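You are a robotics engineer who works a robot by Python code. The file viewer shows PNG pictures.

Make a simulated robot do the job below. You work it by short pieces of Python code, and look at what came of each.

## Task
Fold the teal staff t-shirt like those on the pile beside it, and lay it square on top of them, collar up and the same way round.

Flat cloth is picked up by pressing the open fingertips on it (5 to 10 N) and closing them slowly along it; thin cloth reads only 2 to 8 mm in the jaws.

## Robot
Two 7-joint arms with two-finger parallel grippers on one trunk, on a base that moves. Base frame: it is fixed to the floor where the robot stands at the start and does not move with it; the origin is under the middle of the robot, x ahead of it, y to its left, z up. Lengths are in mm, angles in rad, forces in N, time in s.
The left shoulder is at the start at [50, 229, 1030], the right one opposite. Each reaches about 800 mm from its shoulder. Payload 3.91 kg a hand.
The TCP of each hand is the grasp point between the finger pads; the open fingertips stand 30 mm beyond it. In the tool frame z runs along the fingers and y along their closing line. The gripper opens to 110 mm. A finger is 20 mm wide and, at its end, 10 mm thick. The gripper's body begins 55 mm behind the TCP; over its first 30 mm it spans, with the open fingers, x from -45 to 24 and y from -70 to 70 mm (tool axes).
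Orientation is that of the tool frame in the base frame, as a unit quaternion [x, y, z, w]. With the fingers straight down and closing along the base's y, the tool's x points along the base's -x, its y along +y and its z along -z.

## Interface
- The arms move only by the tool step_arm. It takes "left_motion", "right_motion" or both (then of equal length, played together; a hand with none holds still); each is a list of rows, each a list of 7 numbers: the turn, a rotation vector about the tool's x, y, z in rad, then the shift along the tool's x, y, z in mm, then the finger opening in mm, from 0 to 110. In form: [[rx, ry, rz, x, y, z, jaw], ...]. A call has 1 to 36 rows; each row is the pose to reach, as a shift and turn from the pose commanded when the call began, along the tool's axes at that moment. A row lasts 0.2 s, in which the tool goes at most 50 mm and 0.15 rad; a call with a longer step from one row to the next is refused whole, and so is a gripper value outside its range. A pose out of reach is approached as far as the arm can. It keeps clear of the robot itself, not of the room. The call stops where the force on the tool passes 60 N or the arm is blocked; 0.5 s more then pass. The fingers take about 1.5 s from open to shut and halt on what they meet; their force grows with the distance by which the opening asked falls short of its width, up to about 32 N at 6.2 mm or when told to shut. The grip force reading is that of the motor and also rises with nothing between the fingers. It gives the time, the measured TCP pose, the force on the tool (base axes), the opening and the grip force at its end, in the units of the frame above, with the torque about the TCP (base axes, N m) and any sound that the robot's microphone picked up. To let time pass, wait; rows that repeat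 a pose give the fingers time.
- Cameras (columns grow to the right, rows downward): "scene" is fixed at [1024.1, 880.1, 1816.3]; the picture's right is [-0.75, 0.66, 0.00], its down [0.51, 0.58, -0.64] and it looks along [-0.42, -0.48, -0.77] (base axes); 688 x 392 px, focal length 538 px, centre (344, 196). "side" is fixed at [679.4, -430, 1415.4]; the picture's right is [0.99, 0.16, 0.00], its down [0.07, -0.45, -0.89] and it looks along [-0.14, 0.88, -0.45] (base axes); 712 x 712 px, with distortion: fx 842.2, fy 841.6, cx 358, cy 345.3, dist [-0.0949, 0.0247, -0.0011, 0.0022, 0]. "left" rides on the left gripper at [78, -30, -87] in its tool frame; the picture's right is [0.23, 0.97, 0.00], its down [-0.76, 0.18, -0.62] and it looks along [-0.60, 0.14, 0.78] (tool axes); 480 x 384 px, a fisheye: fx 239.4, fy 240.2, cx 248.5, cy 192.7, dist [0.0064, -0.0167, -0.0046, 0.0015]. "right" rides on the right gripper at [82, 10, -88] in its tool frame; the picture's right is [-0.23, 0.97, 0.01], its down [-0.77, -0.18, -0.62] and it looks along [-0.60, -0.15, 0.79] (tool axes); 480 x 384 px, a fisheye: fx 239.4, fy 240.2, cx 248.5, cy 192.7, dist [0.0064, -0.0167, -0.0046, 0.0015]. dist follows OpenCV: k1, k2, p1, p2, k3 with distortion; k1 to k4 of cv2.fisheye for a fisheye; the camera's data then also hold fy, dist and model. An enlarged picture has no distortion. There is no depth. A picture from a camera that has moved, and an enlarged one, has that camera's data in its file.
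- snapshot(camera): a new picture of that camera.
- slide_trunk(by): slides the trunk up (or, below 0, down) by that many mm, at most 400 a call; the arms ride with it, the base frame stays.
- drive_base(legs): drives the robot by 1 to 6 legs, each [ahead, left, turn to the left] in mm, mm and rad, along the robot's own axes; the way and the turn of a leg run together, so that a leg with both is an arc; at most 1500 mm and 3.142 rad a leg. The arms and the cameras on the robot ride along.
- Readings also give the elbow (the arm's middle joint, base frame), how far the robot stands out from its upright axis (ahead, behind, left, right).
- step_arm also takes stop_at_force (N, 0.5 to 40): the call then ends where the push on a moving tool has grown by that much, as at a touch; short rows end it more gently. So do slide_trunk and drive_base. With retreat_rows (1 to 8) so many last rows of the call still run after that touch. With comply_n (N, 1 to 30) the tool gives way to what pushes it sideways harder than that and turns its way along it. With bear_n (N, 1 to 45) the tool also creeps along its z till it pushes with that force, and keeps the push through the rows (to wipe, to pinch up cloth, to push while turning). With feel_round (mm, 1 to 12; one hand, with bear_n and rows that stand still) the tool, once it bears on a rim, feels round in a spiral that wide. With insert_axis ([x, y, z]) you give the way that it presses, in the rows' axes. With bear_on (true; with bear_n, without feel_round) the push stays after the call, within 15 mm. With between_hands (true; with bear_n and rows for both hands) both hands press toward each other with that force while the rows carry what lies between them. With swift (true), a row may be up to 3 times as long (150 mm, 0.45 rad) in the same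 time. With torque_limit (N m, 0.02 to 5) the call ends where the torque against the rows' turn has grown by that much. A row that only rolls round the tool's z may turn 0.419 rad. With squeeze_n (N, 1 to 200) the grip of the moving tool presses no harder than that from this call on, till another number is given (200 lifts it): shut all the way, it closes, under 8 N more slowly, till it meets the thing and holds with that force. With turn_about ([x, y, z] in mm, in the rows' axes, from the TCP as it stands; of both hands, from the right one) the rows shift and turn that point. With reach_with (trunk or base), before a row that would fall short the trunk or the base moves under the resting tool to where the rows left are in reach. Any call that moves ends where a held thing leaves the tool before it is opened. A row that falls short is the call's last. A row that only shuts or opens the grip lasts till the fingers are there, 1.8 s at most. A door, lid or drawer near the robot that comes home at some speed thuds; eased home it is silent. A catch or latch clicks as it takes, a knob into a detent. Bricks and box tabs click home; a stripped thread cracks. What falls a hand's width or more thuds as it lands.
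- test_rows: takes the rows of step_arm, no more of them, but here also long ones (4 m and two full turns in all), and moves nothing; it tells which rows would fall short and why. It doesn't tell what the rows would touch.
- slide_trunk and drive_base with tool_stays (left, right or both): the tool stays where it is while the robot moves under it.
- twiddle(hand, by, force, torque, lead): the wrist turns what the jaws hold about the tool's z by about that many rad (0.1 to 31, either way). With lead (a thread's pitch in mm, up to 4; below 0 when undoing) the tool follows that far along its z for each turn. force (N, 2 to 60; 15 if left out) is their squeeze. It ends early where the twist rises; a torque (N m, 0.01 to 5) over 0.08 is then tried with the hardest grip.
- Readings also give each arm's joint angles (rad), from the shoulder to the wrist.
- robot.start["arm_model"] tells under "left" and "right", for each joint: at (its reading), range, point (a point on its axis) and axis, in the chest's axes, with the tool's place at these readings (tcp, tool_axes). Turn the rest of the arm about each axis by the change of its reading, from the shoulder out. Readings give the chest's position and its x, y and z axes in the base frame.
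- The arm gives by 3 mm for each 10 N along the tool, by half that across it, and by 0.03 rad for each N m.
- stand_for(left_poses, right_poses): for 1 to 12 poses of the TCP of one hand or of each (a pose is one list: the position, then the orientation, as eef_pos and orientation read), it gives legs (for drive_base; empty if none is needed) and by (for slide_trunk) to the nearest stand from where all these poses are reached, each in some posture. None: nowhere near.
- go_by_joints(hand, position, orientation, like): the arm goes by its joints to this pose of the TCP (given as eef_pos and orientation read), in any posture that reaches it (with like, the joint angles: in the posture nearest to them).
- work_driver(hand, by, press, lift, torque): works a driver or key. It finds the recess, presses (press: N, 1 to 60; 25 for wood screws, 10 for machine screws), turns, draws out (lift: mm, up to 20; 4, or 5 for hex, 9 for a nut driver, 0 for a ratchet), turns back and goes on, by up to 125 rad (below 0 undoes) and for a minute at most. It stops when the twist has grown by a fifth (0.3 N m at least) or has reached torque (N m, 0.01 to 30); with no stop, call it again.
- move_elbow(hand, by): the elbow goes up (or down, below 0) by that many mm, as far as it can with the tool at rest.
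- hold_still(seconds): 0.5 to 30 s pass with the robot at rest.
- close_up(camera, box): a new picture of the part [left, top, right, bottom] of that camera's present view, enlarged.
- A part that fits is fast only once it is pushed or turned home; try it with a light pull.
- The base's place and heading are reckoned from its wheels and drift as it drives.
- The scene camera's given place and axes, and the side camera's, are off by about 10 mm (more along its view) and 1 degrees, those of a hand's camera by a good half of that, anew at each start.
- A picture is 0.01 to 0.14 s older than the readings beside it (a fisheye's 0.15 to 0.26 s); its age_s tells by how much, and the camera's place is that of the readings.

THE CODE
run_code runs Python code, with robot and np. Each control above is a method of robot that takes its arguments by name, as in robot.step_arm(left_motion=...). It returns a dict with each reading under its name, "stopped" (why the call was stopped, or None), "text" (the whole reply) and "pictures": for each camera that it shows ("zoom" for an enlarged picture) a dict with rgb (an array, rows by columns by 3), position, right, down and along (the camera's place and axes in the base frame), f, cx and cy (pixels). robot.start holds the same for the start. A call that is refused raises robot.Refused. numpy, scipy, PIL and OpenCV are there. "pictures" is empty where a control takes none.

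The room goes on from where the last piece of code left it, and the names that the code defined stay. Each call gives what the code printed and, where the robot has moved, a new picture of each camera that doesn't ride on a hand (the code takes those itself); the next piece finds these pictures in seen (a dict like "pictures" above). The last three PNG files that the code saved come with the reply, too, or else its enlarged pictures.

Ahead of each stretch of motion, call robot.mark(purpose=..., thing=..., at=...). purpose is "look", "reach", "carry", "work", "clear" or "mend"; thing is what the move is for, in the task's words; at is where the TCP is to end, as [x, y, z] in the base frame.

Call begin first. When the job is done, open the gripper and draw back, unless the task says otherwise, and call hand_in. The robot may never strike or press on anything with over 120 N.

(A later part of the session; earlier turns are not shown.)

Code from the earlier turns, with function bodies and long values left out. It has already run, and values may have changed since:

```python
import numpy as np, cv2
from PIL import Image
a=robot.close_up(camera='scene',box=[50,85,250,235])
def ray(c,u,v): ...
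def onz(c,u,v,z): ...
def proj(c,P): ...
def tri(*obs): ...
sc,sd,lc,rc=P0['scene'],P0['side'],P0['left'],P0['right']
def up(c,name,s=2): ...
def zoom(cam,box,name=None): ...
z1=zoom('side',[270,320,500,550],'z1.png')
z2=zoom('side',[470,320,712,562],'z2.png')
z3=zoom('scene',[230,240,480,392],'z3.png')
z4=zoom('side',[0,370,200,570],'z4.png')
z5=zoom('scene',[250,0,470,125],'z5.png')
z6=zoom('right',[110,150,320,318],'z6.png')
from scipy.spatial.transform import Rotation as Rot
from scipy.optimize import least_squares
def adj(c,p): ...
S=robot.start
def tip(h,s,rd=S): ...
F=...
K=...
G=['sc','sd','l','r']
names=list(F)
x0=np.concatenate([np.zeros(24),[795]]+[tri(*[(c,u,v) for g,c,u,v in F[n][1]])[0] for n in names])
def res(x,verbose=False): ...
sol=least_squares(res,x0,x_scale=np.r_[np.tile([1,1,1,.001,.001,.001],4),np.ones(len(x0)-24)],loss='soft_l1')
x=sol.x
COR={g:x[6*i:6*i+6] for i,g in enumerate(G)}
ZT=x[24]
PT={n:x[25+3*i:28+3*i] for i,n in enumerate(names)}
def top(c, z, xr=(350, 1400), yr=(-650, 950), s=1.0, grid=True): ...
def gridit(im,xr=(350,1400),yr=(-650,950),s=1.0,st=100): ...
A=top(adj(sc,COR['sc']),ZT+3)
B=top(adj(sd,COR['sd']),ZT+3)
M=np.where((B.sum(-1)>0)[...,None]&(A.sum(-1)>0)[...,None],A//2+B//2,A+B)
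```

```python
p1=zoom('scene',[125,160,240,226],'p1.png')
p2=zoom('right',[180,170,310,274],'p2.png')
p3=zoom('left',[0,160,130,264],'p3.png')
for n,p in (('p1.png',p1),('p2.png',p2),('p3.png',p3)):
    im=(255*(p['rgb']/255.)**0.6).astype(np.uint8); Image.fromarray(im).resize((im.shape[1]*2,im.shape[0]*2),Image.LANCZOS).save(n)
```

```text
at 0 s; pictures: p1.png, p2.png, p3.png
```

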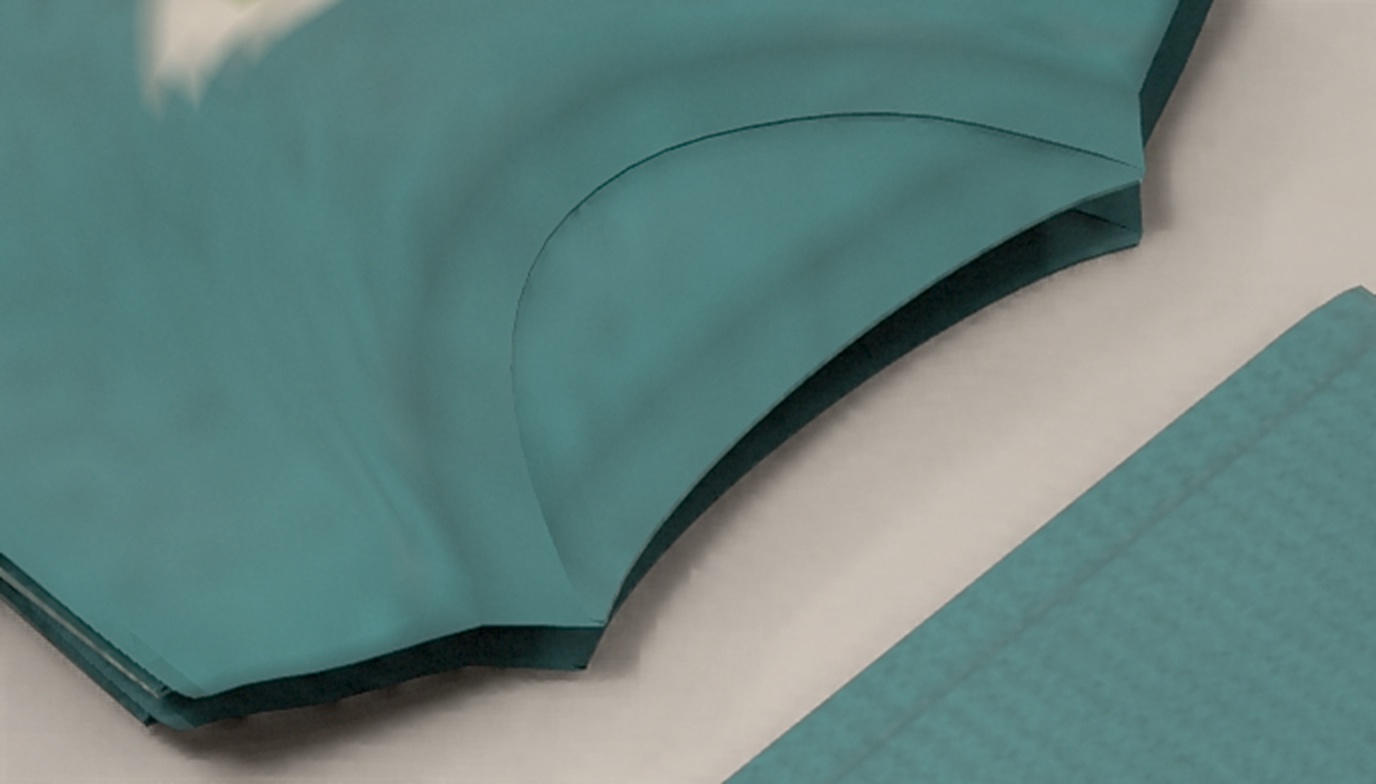

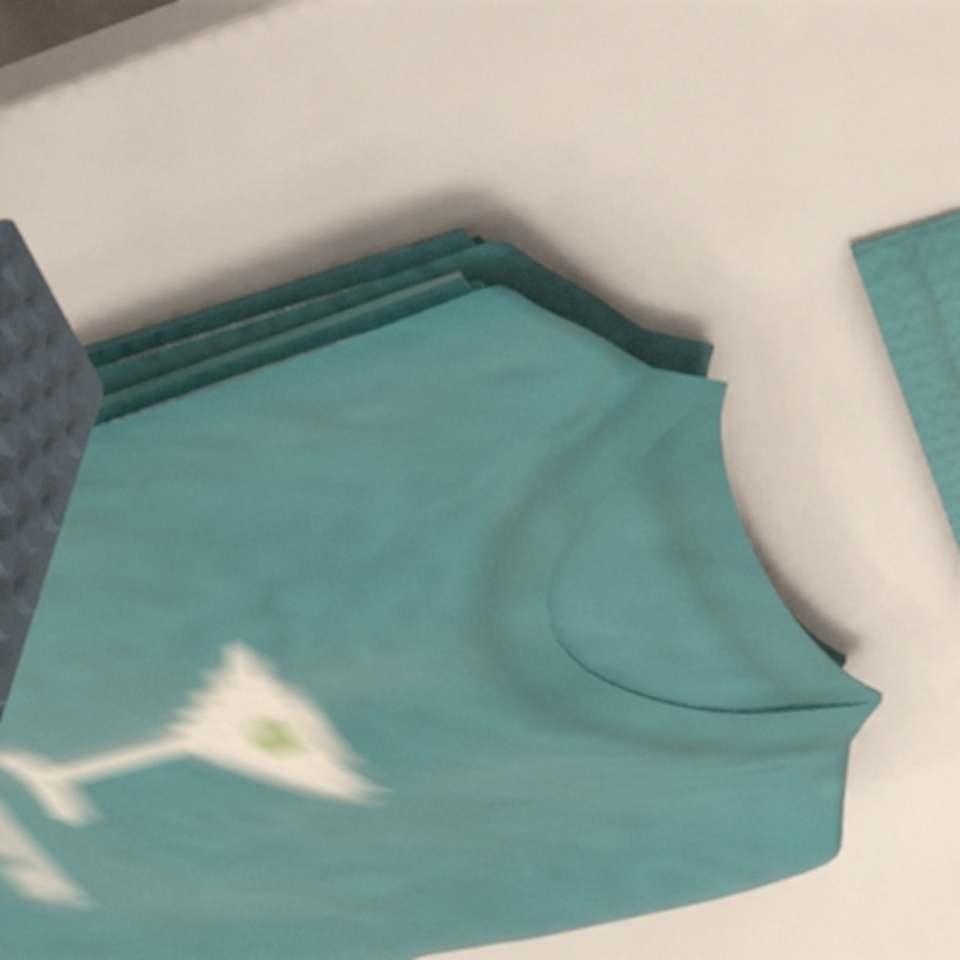

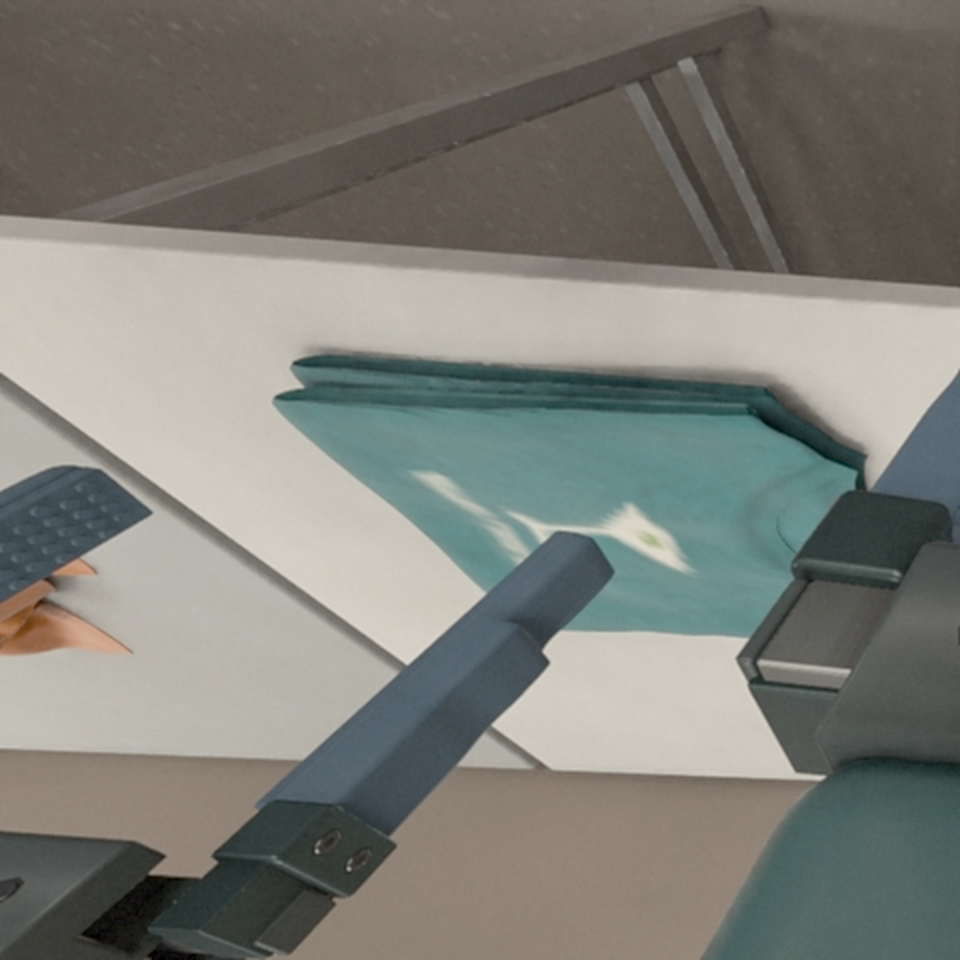

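```python
def ony(c,u,v,y):
    o,d=ray(c,u,v); return o+d*(y-o[1])/d[1]
c5=adj(z5,COR['sc'])
print('chest stripe',ony(c5,338,160,0),ony(c5,345,90,0),ony(c5,355,10,0))
print('knees',tri((adj(sc,COR['sc']),322,158),(adj(lc,COR['l']),118,17)),tri((adj(sc,COR['sc']),380,208),(adj(lc,COR['l']),204,20)))
TH=np.arctan2(595.7-380.4,850.3+579.6);print(TH)
U=np.array([np.cos(TH),np.sin(TH),0]);V=np.array([-np.sin(TH),np.cos(TH),0]);Z=np.array([0,0,1.])
RT=np.stack([U,V,Z],1)
def W(u,v,z):return u*U+v*V+z*Z
def T(p):return RT.T@np.asarray(p)
for n in names:print(n,T(PT[n]).round(1))
AM=S['arm_model']
def fk(h,q):
    m=AM[h];R=np.eye(3);t=np.zeros(3);pts=[]
    for i in range(7):
        a=np.array(m['axis'][i]);a=a/np.linalg.norm(a);p=np.array(m['point'][i])
        pts.append(R@p+t)
        Ri=Rot.from_rotvec(a*(q[i]-m['at'][i])).as_matrix()
        t=t+R@(p-Ri@p);R=R@Ri
    return R@np.array(m['tcp'])+t,R@np.array(m['tool_axes']).T,np.array(pts)
def ik(h,p,R,q0):
    rg=np.array(AM[h]['range']);q0=np.clip(q0,rg[:,0]+.031,rg[:,1]-.031)
    def f(q):
        a,b,_=fk(h,q);return np.r_[a-p,300*Rot.from_matrix(b@R.T).as_rotvec(),2*(q-q0)]
    s=least_squares(f,q0,bounds=(rg[:,0]+.03,rg[:,1]-.03));return s.x,np.linalg.norm(s.fun[:6])
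def ori(yaw,tu=0,tv=0):
    # table frame; yaw (deg): direction of tool x; tu: fingers lean to +u; tv: fingers lean to +v
    a=np.radians(yaw);x=np.array([np.cos(a),np.sin(a),0]);z=-Z;R=np.stack([x,np.cross(z,x),z],1)
    return Rot.from_rotvec([np.radians(tv),0,0]).as_matrix()@Rot.from_rotvec([0,-np.radians(tu),0]).as_matrix()@R
print(fk('left',AM['left']['at'])[:2])
def chain(h,seq,b,q=None):
    q=np.array(AM[h]['at']) if q is None else q
    p0,R0,_=fk(h,q)
    for (u,v,z,R) in seq:
        p=np.array([u-b[0],v-b[1],z-b[2]])
        Rb=Rot.from_rotvec([0,0,-(b[3] if len(b)>3 else 0)]).as_matrix();p=Rb@p;R=Rb@R
        rv=Rot.from_matrix(R@R0.T).as_rotvec()
        for s in np.linspace(0,1,7)[1:]:
            q,e=ik(h,p0+(p-p0)*s,Rot.from_rotvec(rv*s).as_matrix()@R0,q)
        pts=fk(h,q)[2];print(h,(u,v,z),'err',round(e,1),q.round(2),'elb',(pts[3]+[0,0,b[2]]).round(),'ext',round(np.linalg.norm(pts[5]-pts[1])));p0,R0=p,R
    return q
b=(290,305,1100)
for h,v in(('left',620),('right',-10)):
  for yaw in (90,270):
    print(yaw)
    chain(h,[(736,v,900,ori(yaw+(1 if yaw==90 else -1))),(736,v,827,ori(yaw)),(880,v,1075,ori(yaw,25)),(585,v,830,ori(yaw,40)),(860,v,827,ori(yaw)),(585,v,1075,ori(yaw)),(860,v,830,ori(yaw,-15))],b)
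```

```text
chest stripe [161.40219256   0.         938.67105703] [ 155.52152648    0.         1005.10270778] [ 1.46993346e+02 -1.13686838e-13  1.07489236e+03]
knees (array([ 176.9, -154.9,  414.1]), [1.7, 1.7]) (array([171.8, 136.2, 392.1]), [0.6, 0.6])
0.14944732874922237
NL [502.8 784.2 797. ]
NR [ 502.8 -661.8  796.7]
stip [491.5 504.  800.6]
slow [575.3 367.5 802. ]
pit [622.6 386.4 799.9]
hemN [622.8 -31.4 799.7]
hemF [1123.3  -31.8  800. ]
shN [662.5 616.1 799.9]
glassN [828.7 498.6 801.4]
footN [849.3 391.8 801. ]
footF [897.  391.6 801.1]
pColF [791.3 -69.8 818.1]
pColN [642.2 -75.2 817.1]
pShF [ 854.5 -105.7  830.8]
pShN [ 577.6 -117.1  827.5]
pBotN [ 588.9 -420.6  833.3]
pBotF [ 858.6 -422.3  830.6]
olive [ 724.  -256.   829.3]
(array([275. , 312.7,  56.5]), array([[-1.0e+00,  2.0e-04, -3.1e-03],
       [ 2.0e-04,  1.0e+00,  3.4e-03],
       [ 3.1e-03,  3.4e-03, -1.0e+00]]))
90
left (736, 620, 900) err 131.0 [-0.68  2.54  0.02  2.24 -2.13  0.37 -2.97] elb [ 225.  405. 1286.] ext 301
left (736, 620, 827) err 104.8 [-0.87  2.54  0.04  2.12 -2.2   0.31 -2.97] elb [ 258.  405. 1249.] ext 333
left (880, 620, 1075) err 147.4 [-0.48  2.54  0.11  1.97 -2.2   0.27 -2.97] elb [ 185.  404. 1318.] ext 372
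left (585, 620, 830) err 53.1 [-0.49  1.95 -0.25  2.48 -2.83  0.74 -2.97] elb [ 118.  519. 1188.] ext 235
left (860, 620, 827) err 159.8 [-1.02  2.54  0.17  1.83 -2.23  0.24 -2.97] elb [ 279.  403. 1217.] ext 403
left (585, 620, 1075) err 132.0 [-1.12  2.08  1.93  2.44 -0.89  1.98 -2.97] elb [ 199.  490. 1179.] ext 246
left (860, 620, 830) err 226.2 [-1.02  2.54  0.16  1.89 -2.17  0.25 -2.97] elb [ 279.  403. 1217.] ext 389
270
left (736, 620, 900) err 0.0 [-0.71  2.52  0.25  1.82 -0.9   0.84 -1.12] elb [ 231.  406. 1280.] ext 405
left (736, 620, 827) err 0.0 [-0.92  2.54  0.25  1.79 -1.    0.69 -1.04] elb [ 266.  401. 1242.] ext 414
left (880, 620, 1075) err 0.0 [-0.67  2.54  0.52  1.41 -0.96  0.96 -1.17] elb [ 224.  397. 1294.] ext 490
left (585, 620, 830) err 38.6 [ 1.85  1.81 -2.54  2.48 -2.83  0.8  -0.41] elb [  -5.  533. 1067.] ext 235
left (860, 620, 827) err 0.0 [ 1.69  0.67 -2.09  1.15 -1.29  1.2  -1.17] elb [ 303.  408. 1120.] ext 534
left (585, 620, 1075) err 0.0 [ 2.47  1.35 -1.9   2.22 -1.08  1.89 -0.66] elb [ 108.  528. 1163.] ext 308
left (860, 620, 830) err 0.0 [ 1.58  0.48 -2.04  0.75 -1.16  1.53 -1.37] elb [ 333.  357. 1095.] ext 582
90
right (736, -10, 900) err 0.0 [ 1.49  1.11 -1.51  1.82 -1.61  1.58 -0.87] elb [ 207. -497. 1089.] ext 405
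right (736, -10, 827) err 0.0 [ 1.37  1.08 -1.57  1.79 -1.7   1.41 -0.86] elb [ 209. -494. 1067.] ext 414
right (880, -10, 1075) err 0.0 [ 1.76  0.86 -1.38  1.41 -1.73  1.54 -1.03] elb [ 262. -451. 1144.] ext 490
right (585, -10, 830) err 38.5 [ 1.85  1.81 -2.54  2.48 -2.83  0.8  -0.41] elb [  -6. -533. 1067.] ext 235
right (860, -10, 827) err 0.0 [ 1.69  0.67 -2.1   1.15 -1.28  1.2  -1.17] elb [ 303. -408. 1120.] ext 534
right (585, -10, 1075) err 0.0 [ 2.48  1.35 -1.92  2.22 -1.08  1.88 -0.66] elb [ 108. -527. 1163.] ext 308
right (860, -10, 830) err 0.0 [ 1.59  0.48 -2.04  0.75 -1.16  1.53 -1.37] elb [ 333. -357. 1096.] ext 582
270
right (736, -10, 900) err 156.2 [ 2.18  0.74 -2.54  2.25 -1.9   1.   -2.97] elb [ 253. -430. 1222.] ext 299
right (736, -10, 827) err 139.9 [ 1.97  0.75 -2.54  2.15 -2.06  0.93 -2.97] elb [ 273. -432. 1176.] ext 326
right (880, -10, 1075) err 172.6 [ 2.42  0.67 -2.54  1.97 -2.05  0.83 -2.97] elb [ 228. -412. 1277.] ext 370
right (585, -10, 830) err 72.9 [ 1.82  1.27 -2.54  2.48 -2.83  1.12 -2.97] elb [ 155. -521. 1110.] ext 235
right (860, -10, 827) err 181.4 [ 1.9   0.63 -2.54  1.83 -2.11  0.74 -2.97] elb [ 298. -403. 1168.] ext 404
right (585, -10, 1075) err 124.0 [ 1.71  1.06 -0.96  2.48 -0.97  1.98 -2.97] elb [ 212. -492. 1134.] ext 237
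right (860, -10, 830) err 239.1 [ 1.92  0.58 -2.54  1.88 -1.92  0.8  -2.97] elb [ 304. -390. 1176.] ext 393
at 0 s; pictures: none, as the robot has not moved
```

```python
rd=S
def leg_to(u,v,head,rd):
    x,y,h=rd['robot x, y, heading'];d=W(u,v,0)[:2]-[x,y];th=head-h
    a=-(h+th/2);k=1 if abs(th)<1e-6 else (th/2)/np.sin(th/2)
    return [float(k*(np.cos(a)*d[0]-np.sin(a)*d[1])),float(k*(np.sin(a)*d[0]+np.cos(a)*d[1])),float(th)]
robot.mark(purpose='reach',thing='teal staff t-shirt',at=W(736,615,830).round().tolist())
lg=leg_to(272,303,TH,rd);print(lg)
rd=robot.drive_base(legs=[lg]);print(rd['stopped'])
rd=robot.slide_trunk(by=90);print(rd['text'])
```

```text
[247.95430450910277, 320.60392220568946, 0.14844732874922237]
None
time_s: 5.2
left_eef_pos: [455.7, 696.2, 1176.0]
left_orientation: [-0.071, 0.997, 0.001, -0.002]
left_contact_force: [-0.1, -0.1, -0.3]
left_moment: [0.02, -0.03, -0.01]
left_grip_width: 110.1
left_finger_force: 0.2
left_joint angles: [0.154, 2.135, 0.468, 2.077, -0.761, 1.768, -2.457]
left_elbow: [200.1, 834.1, 1294.0]
right_eef_pos: [634.8, 446.7, 1165.4]
right_orientation: [-0.07, 0.998, 0.002, -0.004]
right_contact_force: [-0.2, 0.0, 0.2]
right_moment: [0.0, -0.02, -0.01]
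right_grip_width: 110.1
right_finger_force: 0.0
right_joint angles: [1.927, 0.045, -1.258, 1.285, -1.29, 1.967, -1.785]
right_elbow: [596.1, 174.0, 1234.1]
trunk travel left (down, up): [-340.0, 163.0]
robot x, y, heading: [230.4, 345.8, 0.144]
stands out: [460.0, 300.0, 560.0, 300.0]
chest position: [228.4, 347.3, 1120.2]
chest axes: [[0.9898, 0.1427, -0.0001], [-0.1427, 0.9898, -0.0001], [0.0001, 0.0001, 1.0]]
at 5 s; pictures: scene, side
```

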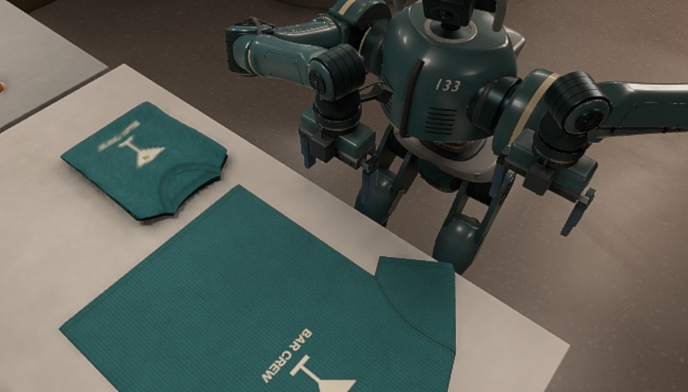

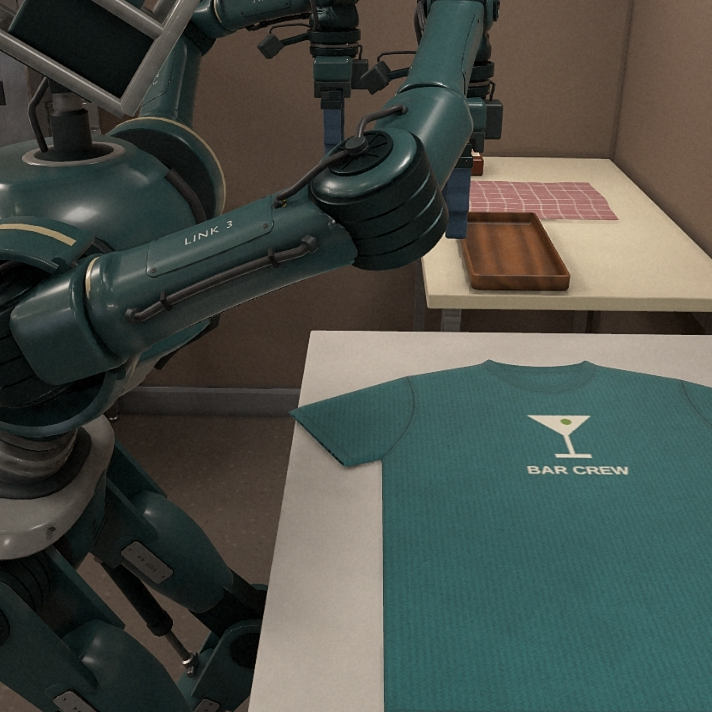

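```python
from scipy.interpolate import PchipInterpolator
def pose(h,r=None):
    r=r or rd
    return T(r[h+'_eef_pos']),RT.T@Rot.from_quat(r[h+'_orientation']).as_matrix()
def rows_from(h,P,Rs,J):
    p0,R0=pose(h)
    return [list(map(float,np.r_[Rot.from_matrix(R0.T@R).as_rotvec(),R0.T@(np.asarray(p)-p0),j])) for p,R,j in zip(P,Rs,J)]
def path(h,wps,ease=True,j0=None):
    # wps: (row index, (u,v,z), R, jaw); smooth curve through them
    p0,R0=pose(h);j0=min(110,rd[h+'_grip_width']) if j0 is None else j0
    t=[0]+[w[0] for w in wps]
    Y=np.array([np.r_[p0,0,0,0,j0]]+[np.r_[w[1],Rot.from_matrix(R0.T@w[2]).as_rotvec(),w[3]] for w in wps])
    if ease: t=[-1]+t+[t[-1]+1];Y=np.vstack([Y[0],Y,Y[-1]])
    Q=PchipInterpolator(t,Y)(np.arange(1,wps[-1][0]+1))
    rows=rows_from(h,Q[:,:3],[R0@Rot.from_rotvec(q).as_matrix() for q in Q[:,3:6]],np.clip(Q[:,6],0,110))
    return rows
def steps(rows):
    a=np.vstack([np.zeros(7),rows]);d=np.linalg.norm(np.diff(a[:,3:6],axis=0),axis=1)
    r=Rot.from_rotvec(a[:,:3]);return d.max().round(1),(r[:-1].inv()*r[1:]).magnitude().max().round(3)
def rep(r=None):
    r=r or rd
    print('stopped',r['stopped'],'t',r['time_s'],'base',T(list(r['robot x, y, heading'][:2])+[0]).round(),'chest z',r['chest position'][2])
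    for h in('left','right'):
        p,R=pose(h,r);print(h,p.round(1),'z',R[:,2].round(2),'F',T(r[h+'_contact_force']).round(1),'w',r[h+'_grip_width'],'gf',r[h+'_finger_force'],'q',np.round(r[h+'_joint angles'],2),'elb',T(r[h+'_elbow']).round())
def hadj(c,h,r=None):
    # hand camera with the fitted mount offset
    r=r or rd;g=h[0]
    R0=Rot.from_quat(S[h+'_orientation']).as_matrix();R=Rot.from_quat(r[h+'_orientation']).as_matrix();D=R@R0.T
    return adj(c,np.r_[D@COR[g][:3],D@COR[g][3:]])
def ttop(c,z,ur=(450,1250),vr=(-480,800),s=1.0,g=True,st=50):
    us=np.arange(ur[1],ur[0],-1/s);vs=np.arange(vr[1],vr[0],-1/s)
    VV,UU=np.meshgrid(vs,us);P=UU[...,None]*U+VV[...,None]*V+z*Z
    uv=proj(c,P).astype(np.float32)
    im=cv2.remap(c['rgb'],uv[...,0]-.5,uv[...,1]-.5,cv2.INTER_CUBIC)
    im[((P-c['position'])@c['along'])<=0]=0
    return gridit(im,ur,vr,s,st) if g else im
def hands(save=True):
    global HL,HR
    HL=robot.snapshot(camera='left')['pictures']['left'];HR=robot.snapshot(camera='right')['pictures']['right']
    if save:Image.fromarray(np.hstack([HL['rgb'],HR['rgb']])).resize((1920,768),Image.LANCZOS).save('hands.png')
hands()
Image.fromarray(ttop(hadj(HL,'left'),800)).save('tl.png');Image.fromarray(ttop(hadj(HR,'right'),800)).save('tr.png')
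rep()
L=path('left',[(8,(680,615,1040),ori(225),80),(16,(736,615,880),ori(270),56)])
R_=path('right',[(8,(710,100,1040),ori(135),80),(16,(736,-10,880),ori(90),56)])
print(steps(L),steps(R_));print(robot.test_rows(left_motion=L,right_motion=R_)['text'])
```

```text
stopped None t 5.2 base [279. 308.   0.] chest z 1120.2
left [ 554.3  620.6 1176. ] z [-0.  0. -1.] F [-0.1 -0.1 -0.3] w 110.1 gf 0.2 q [ 0.15  2.13  0.47  2.08 -0.76  1.77 -2.46] elb [ 322.  795. 1294.]
right [ 694.2  347.2 1165.4] z [-0.01  0.   -1.  ] F [-0.2  0.   0.2] w 110.1 gf 0.0 q [ 1.93  0.04 -1.26  1.28 -1.29  1.97 -1.78] elb [ 615.   83. 1234.]
(np.float64(30.6), np.float64(0.132)) (np.float64(46.7), np.float64(0.13))
every row is in reach
at 5 s; pictures: scene, side, hands.png, tl.png, tr.png
```

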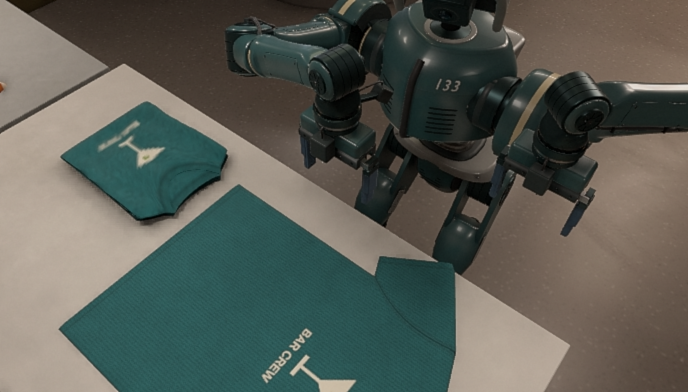

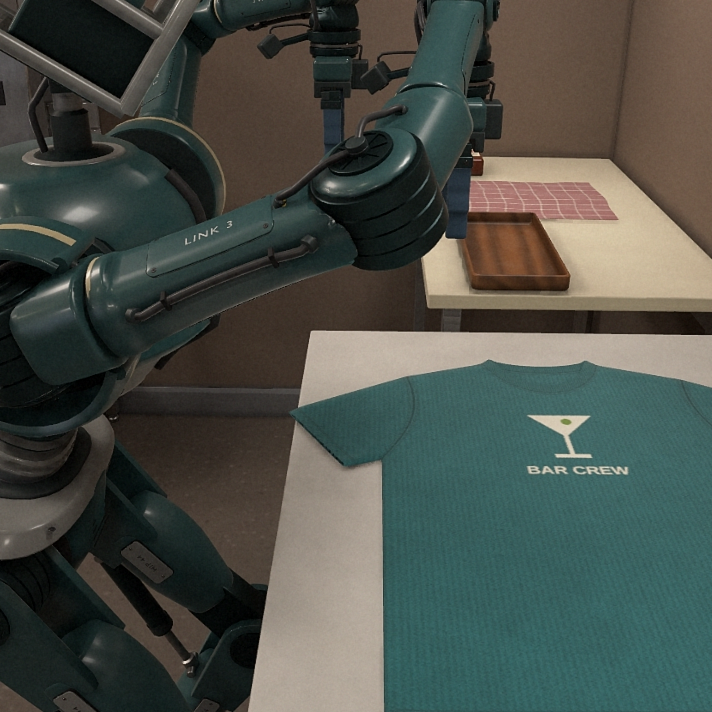

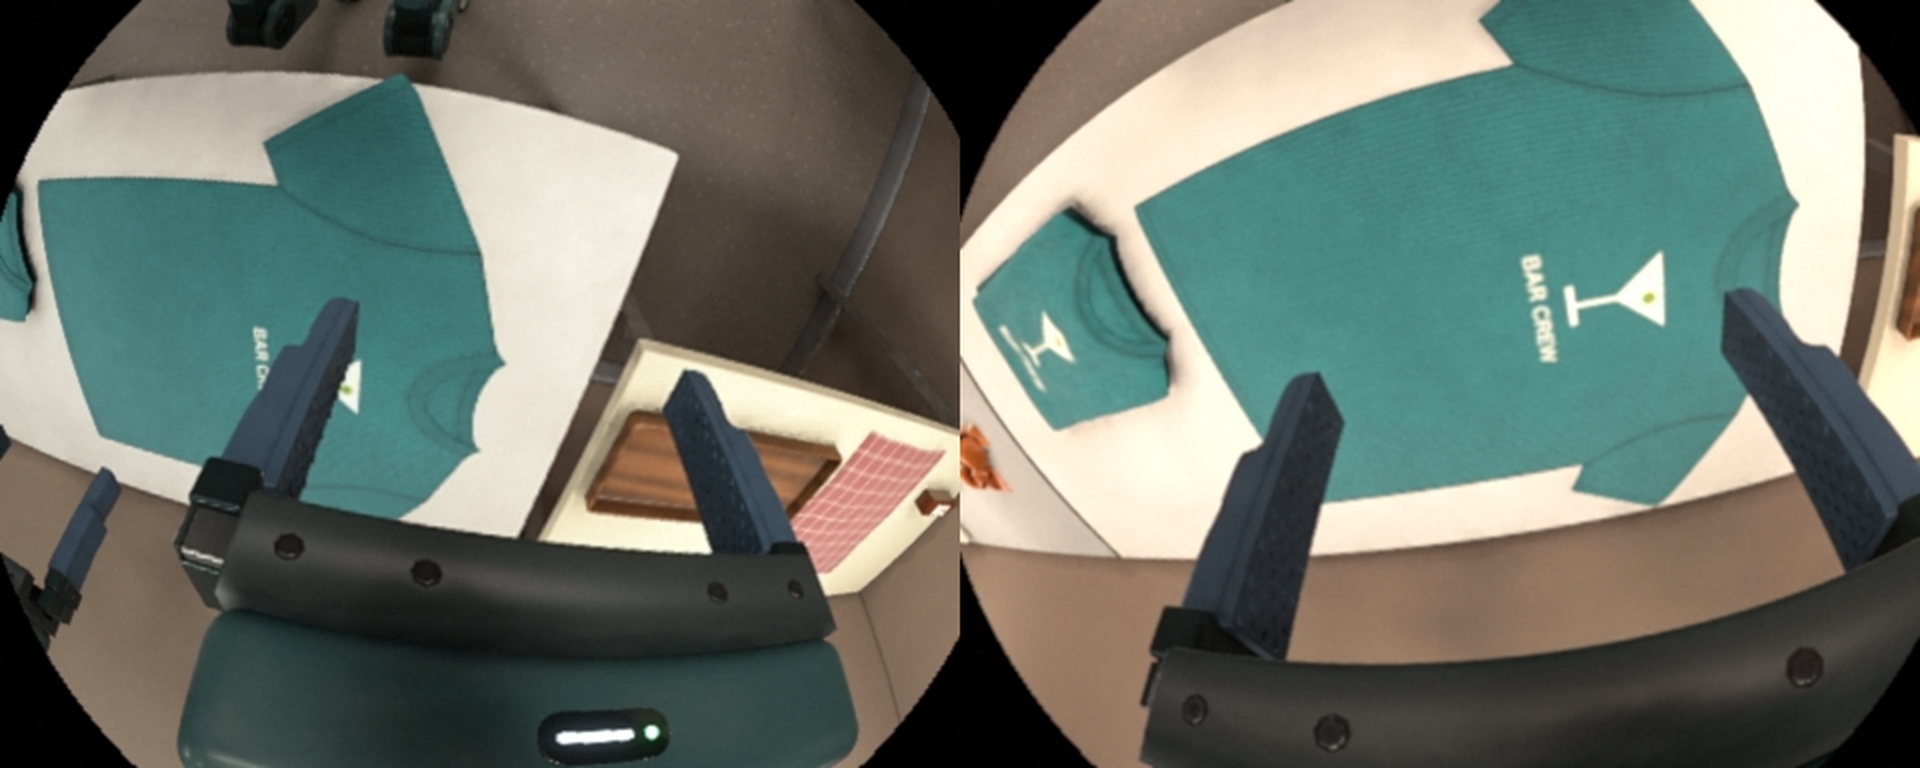

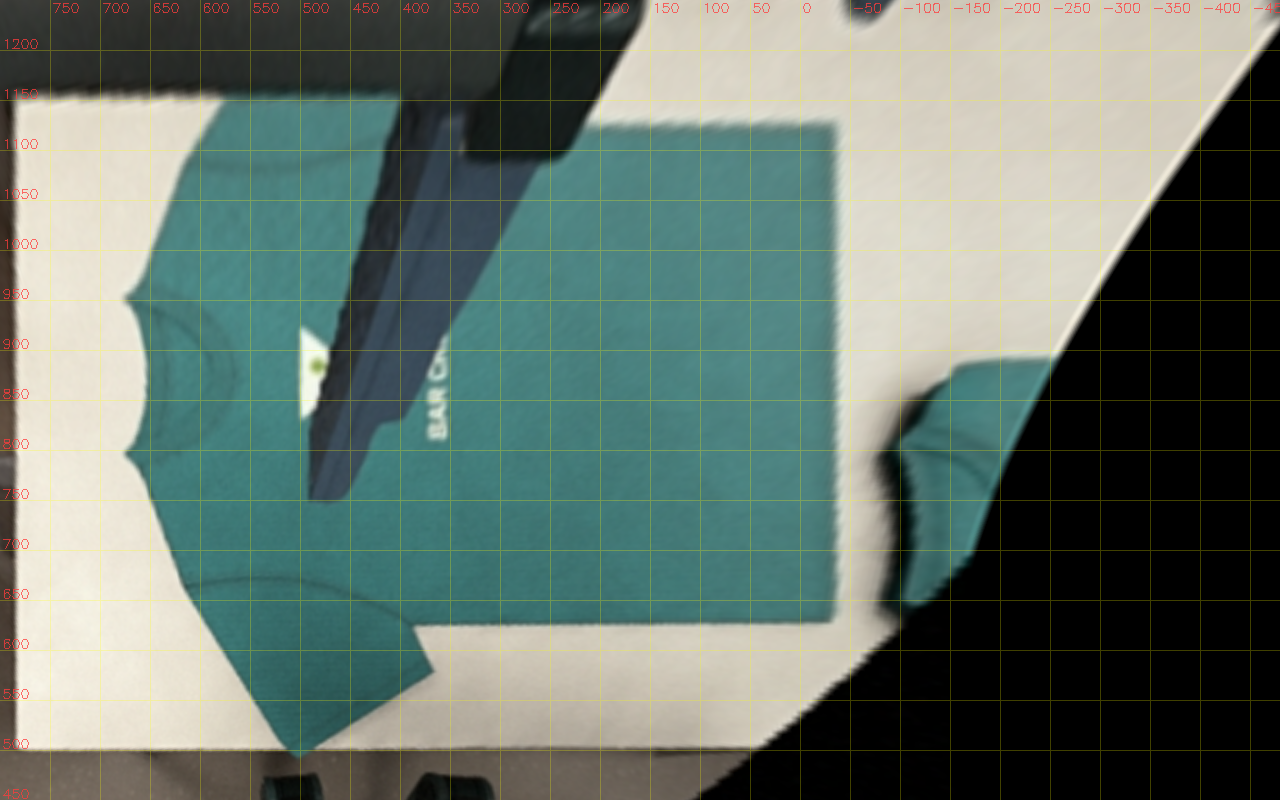

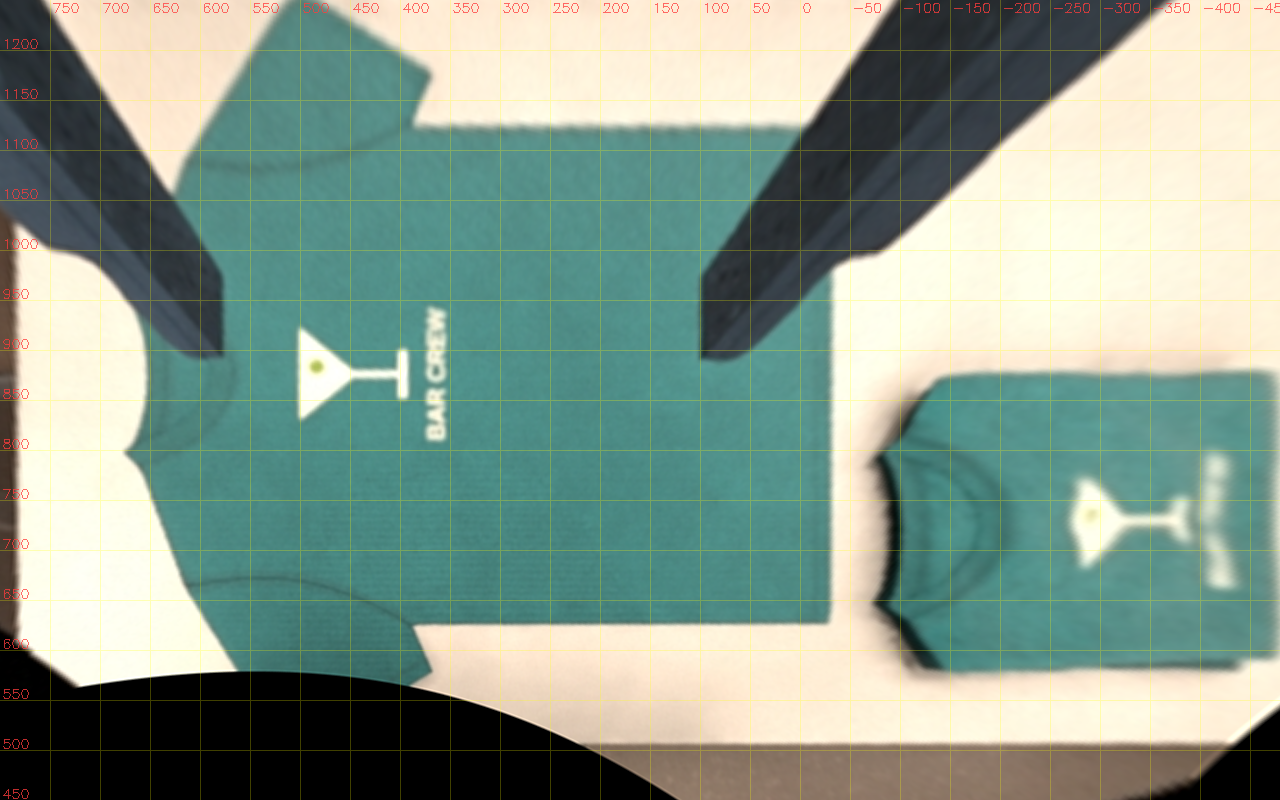

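```python
robot.mark(purpose='reach',thing='teal staff t-shirt, near fold line at shoulder and hem',at=W(738,615,830).round().tolist())
L=path('left',[(8,(680,615,1030),ori(225),80),(16,(738,615,850),ori(270),56)])
R_=path('right',[(8,(715,110,1030),ori(135),80),(16,(738,-8,850),ori(90),56)])
print(steps(L),steps(R_))
rd=robot.step_arm(left_motion=L,right_motion=R_);rep();hands()
Image.fromarray(np.hstack([ttop(hadj(HL,'left'),800,(600,880),(500,780),2.5,st=20),ttop(hadj(HR,'right'),800,(600,880),(-140,140),2.5,st=20)])).save('t.png')
```

```text
(np.float64(31.9), np.float64(0.132)) (np.float64(45.7), np.float64(0.13))
stopped None t 9.0 base [279. 308.   0.] chest z 1120.0
left [738.5 614.6 850.3] z [ 0.  0. -1.] F [ 3.2 -1.8 -1.2] w 56.3 gf 0.1 q [-1.    2.44  0.44  1.74 -1.15  0.83 -0.95] elb [ 542.  731. 1236.]
right [737.9  -8.1 850.2] z [ 0.  0. -1.] F [-0.2 -0.3 -0.3] w 56.3 gf 0.1 q [ 1.57  1.03 -1.82  1.72 -1.6   1.32 -0.88] elb [ 500. -176. 1115.]
at 9 s; pictures: scene, side, hands.png, t.png
```

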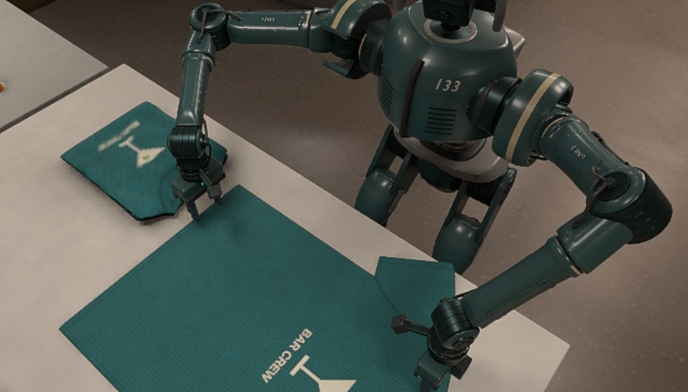

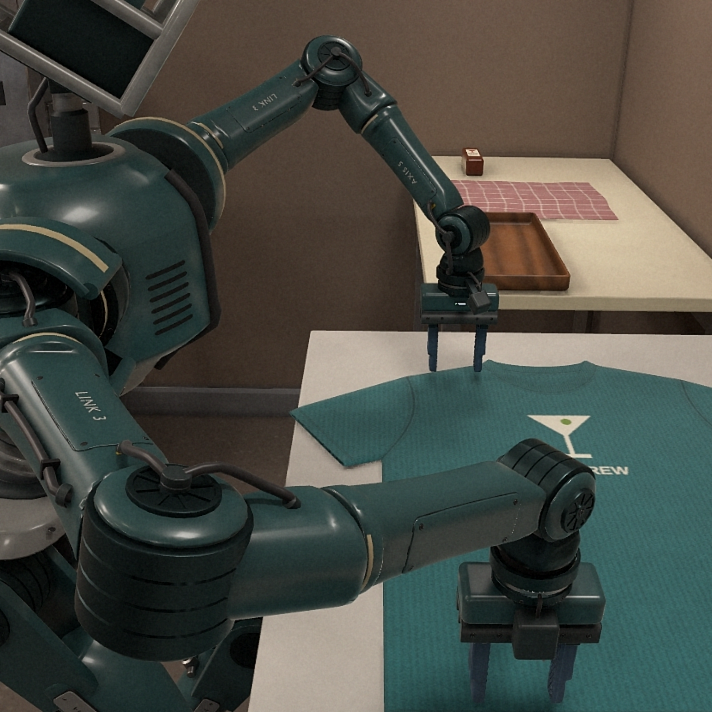

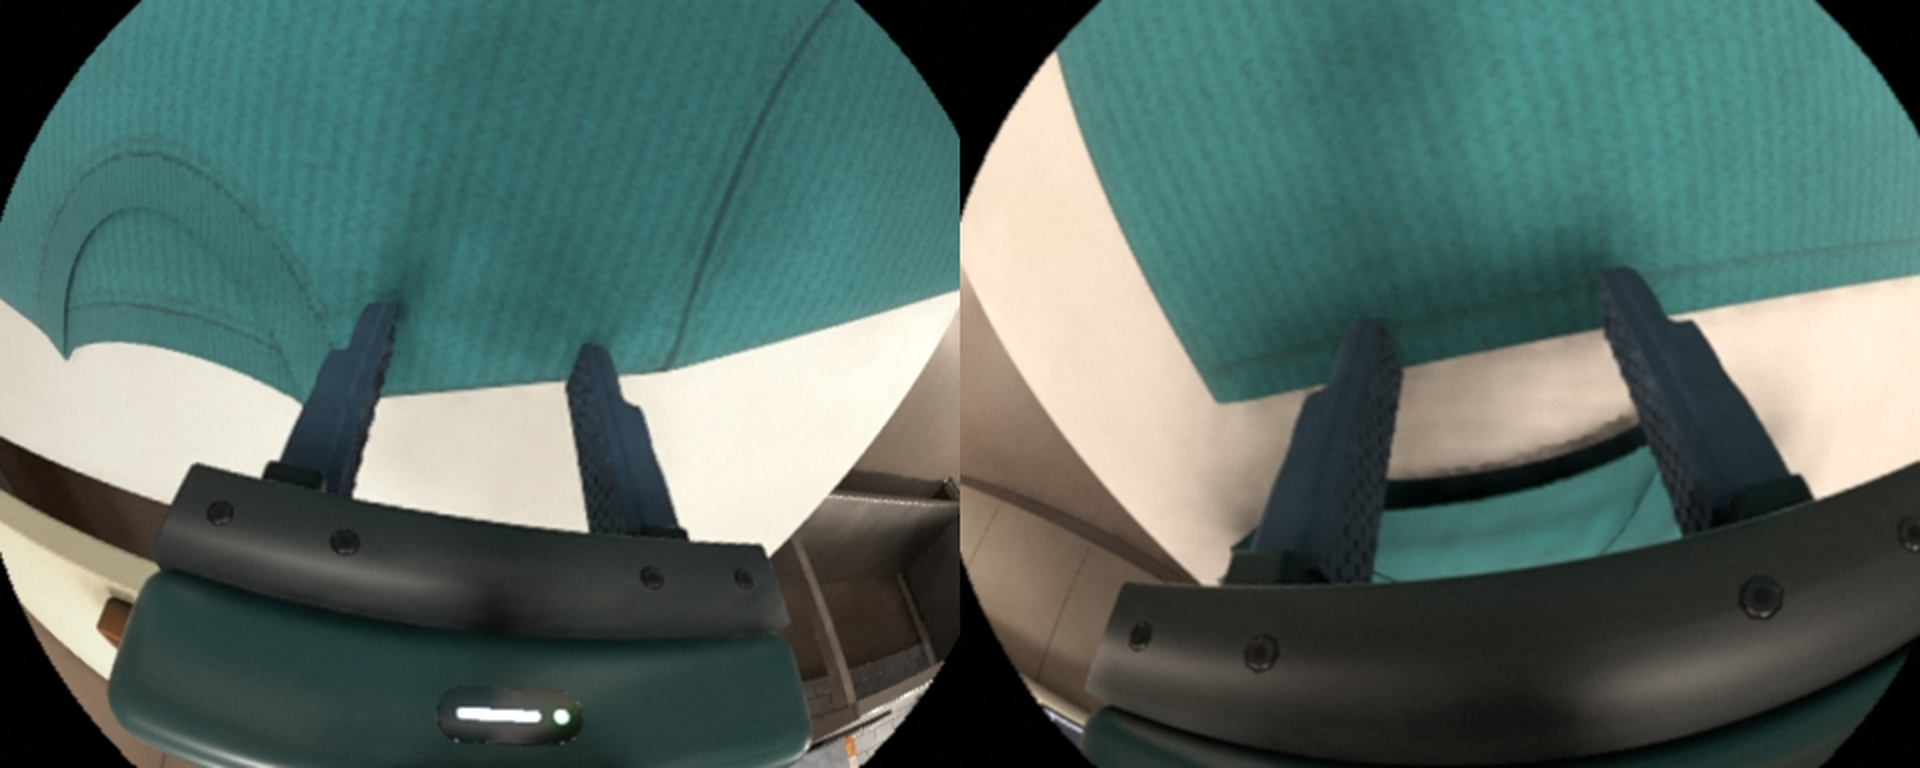

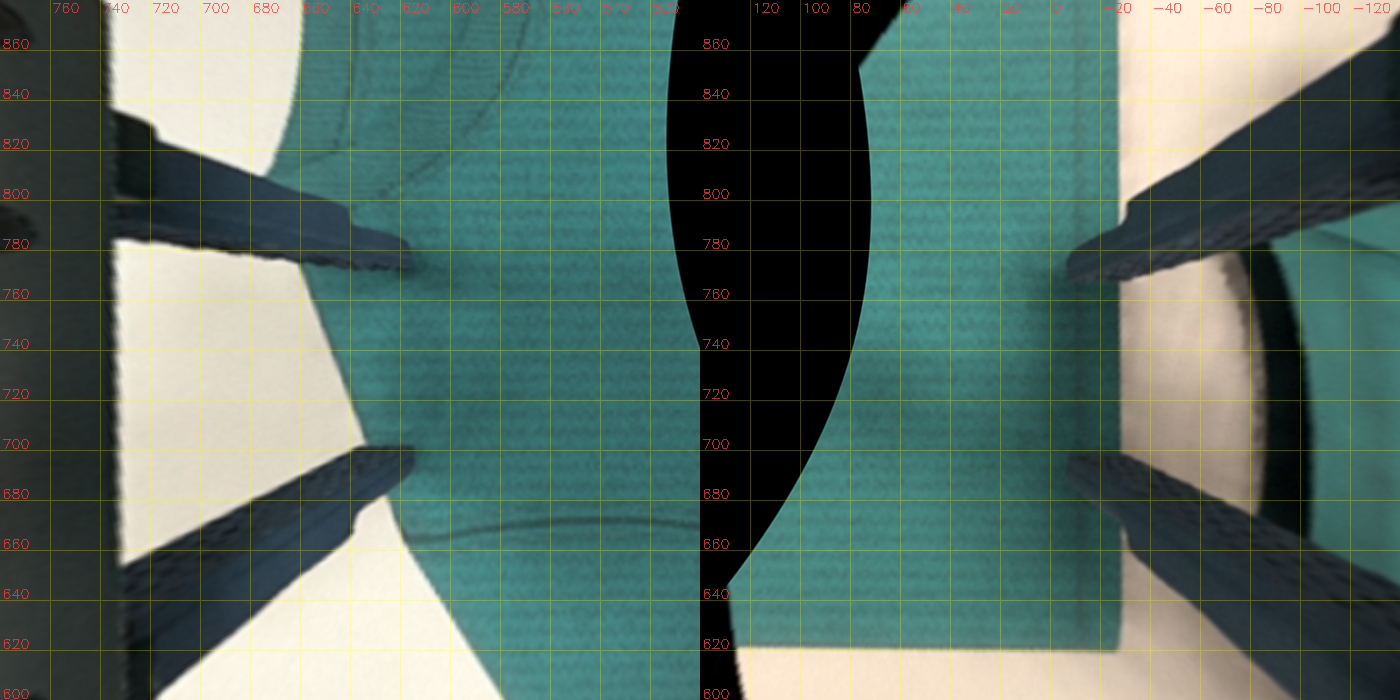

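```python
def pinch(pl,pr,Rl,Rr,j0,n=8,nclose=10):
    global rd
    L=path('left',[(3,pl,Rl,j0)],j0=j0);R_=path('right',[(3,pr,Rr,j0)],j0=j0)
    rd=robot.step_arm(left_motion=L,right_motion=R_,stop_at_force=5);rep()
    rows=[[0,0,0,0,0,0,j0]]*6+[[0,0,0,0,0,0,float(j)] for j in np.linspace(j0,0,nclose+1)[1:]]+[[0,0,0,0,0,0,0]]*2
    rd=robot.step_arm(left_motion=rows,right_motion=rows,bear_n=n);rep()
robot.mark(purpose='reach',thing='teal staff t-shirt, pinch at the near fold line',at=W(738,617,829).round().tolist())
pinch((738,618,834),(738,-7,834),ori(270),ori(90),56)
hands()
```

```text
stopped stopped in row 3 (left hand): the force on the tool changed by as much as was asked; the commanded pose now lies on the row's line, as far along as the tool got t 10.7 base [279. 308.   0.] chest z 1120.0
left [737.8 618.  836.1] z [ 0.  0. -1.] F [-0.1  0.   1.1] w 56.3 gf 0.0 q [-1.03  2.44  0.43  1.72 -1.16  0.81 -0.96] elb [ 547.  732. 1228.]
right [737.7  -6.4 834.4] z [ 0. -0. -1.] F [ 0.1  0.1 -0.1] w 56.3 gf 0.0 q [ 1.54  1.02 -1.83  1.71 -1.63  1.29 -0.88] elb [ 503. -175. 1109.]
stopped None t 16.5 base [279. 308.   0.] chest z 1119.8
left [738.7 617.2 835.6] z [ 0.01 -0.   -1.  ] F [ 0.3 -0.3  8.1] w 4.2 gf 32.3 q [-1.03  2.44  0.43  1.73 -1.17  0.79 -0.95] elb [ 547.  731. 1228.]
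right [738.2  -6.1 829.6] z [ 0.01  0.   -1.  ] F [0.7 0.6 7.6] w 3.5 gf 31.9 q [ 1.52  1.02 -1.83  1.7  -1.64  1.27 -0.88] elb [ 504. -174. 1107.]
at 17 s; pictures: scene, side, hands.png
```

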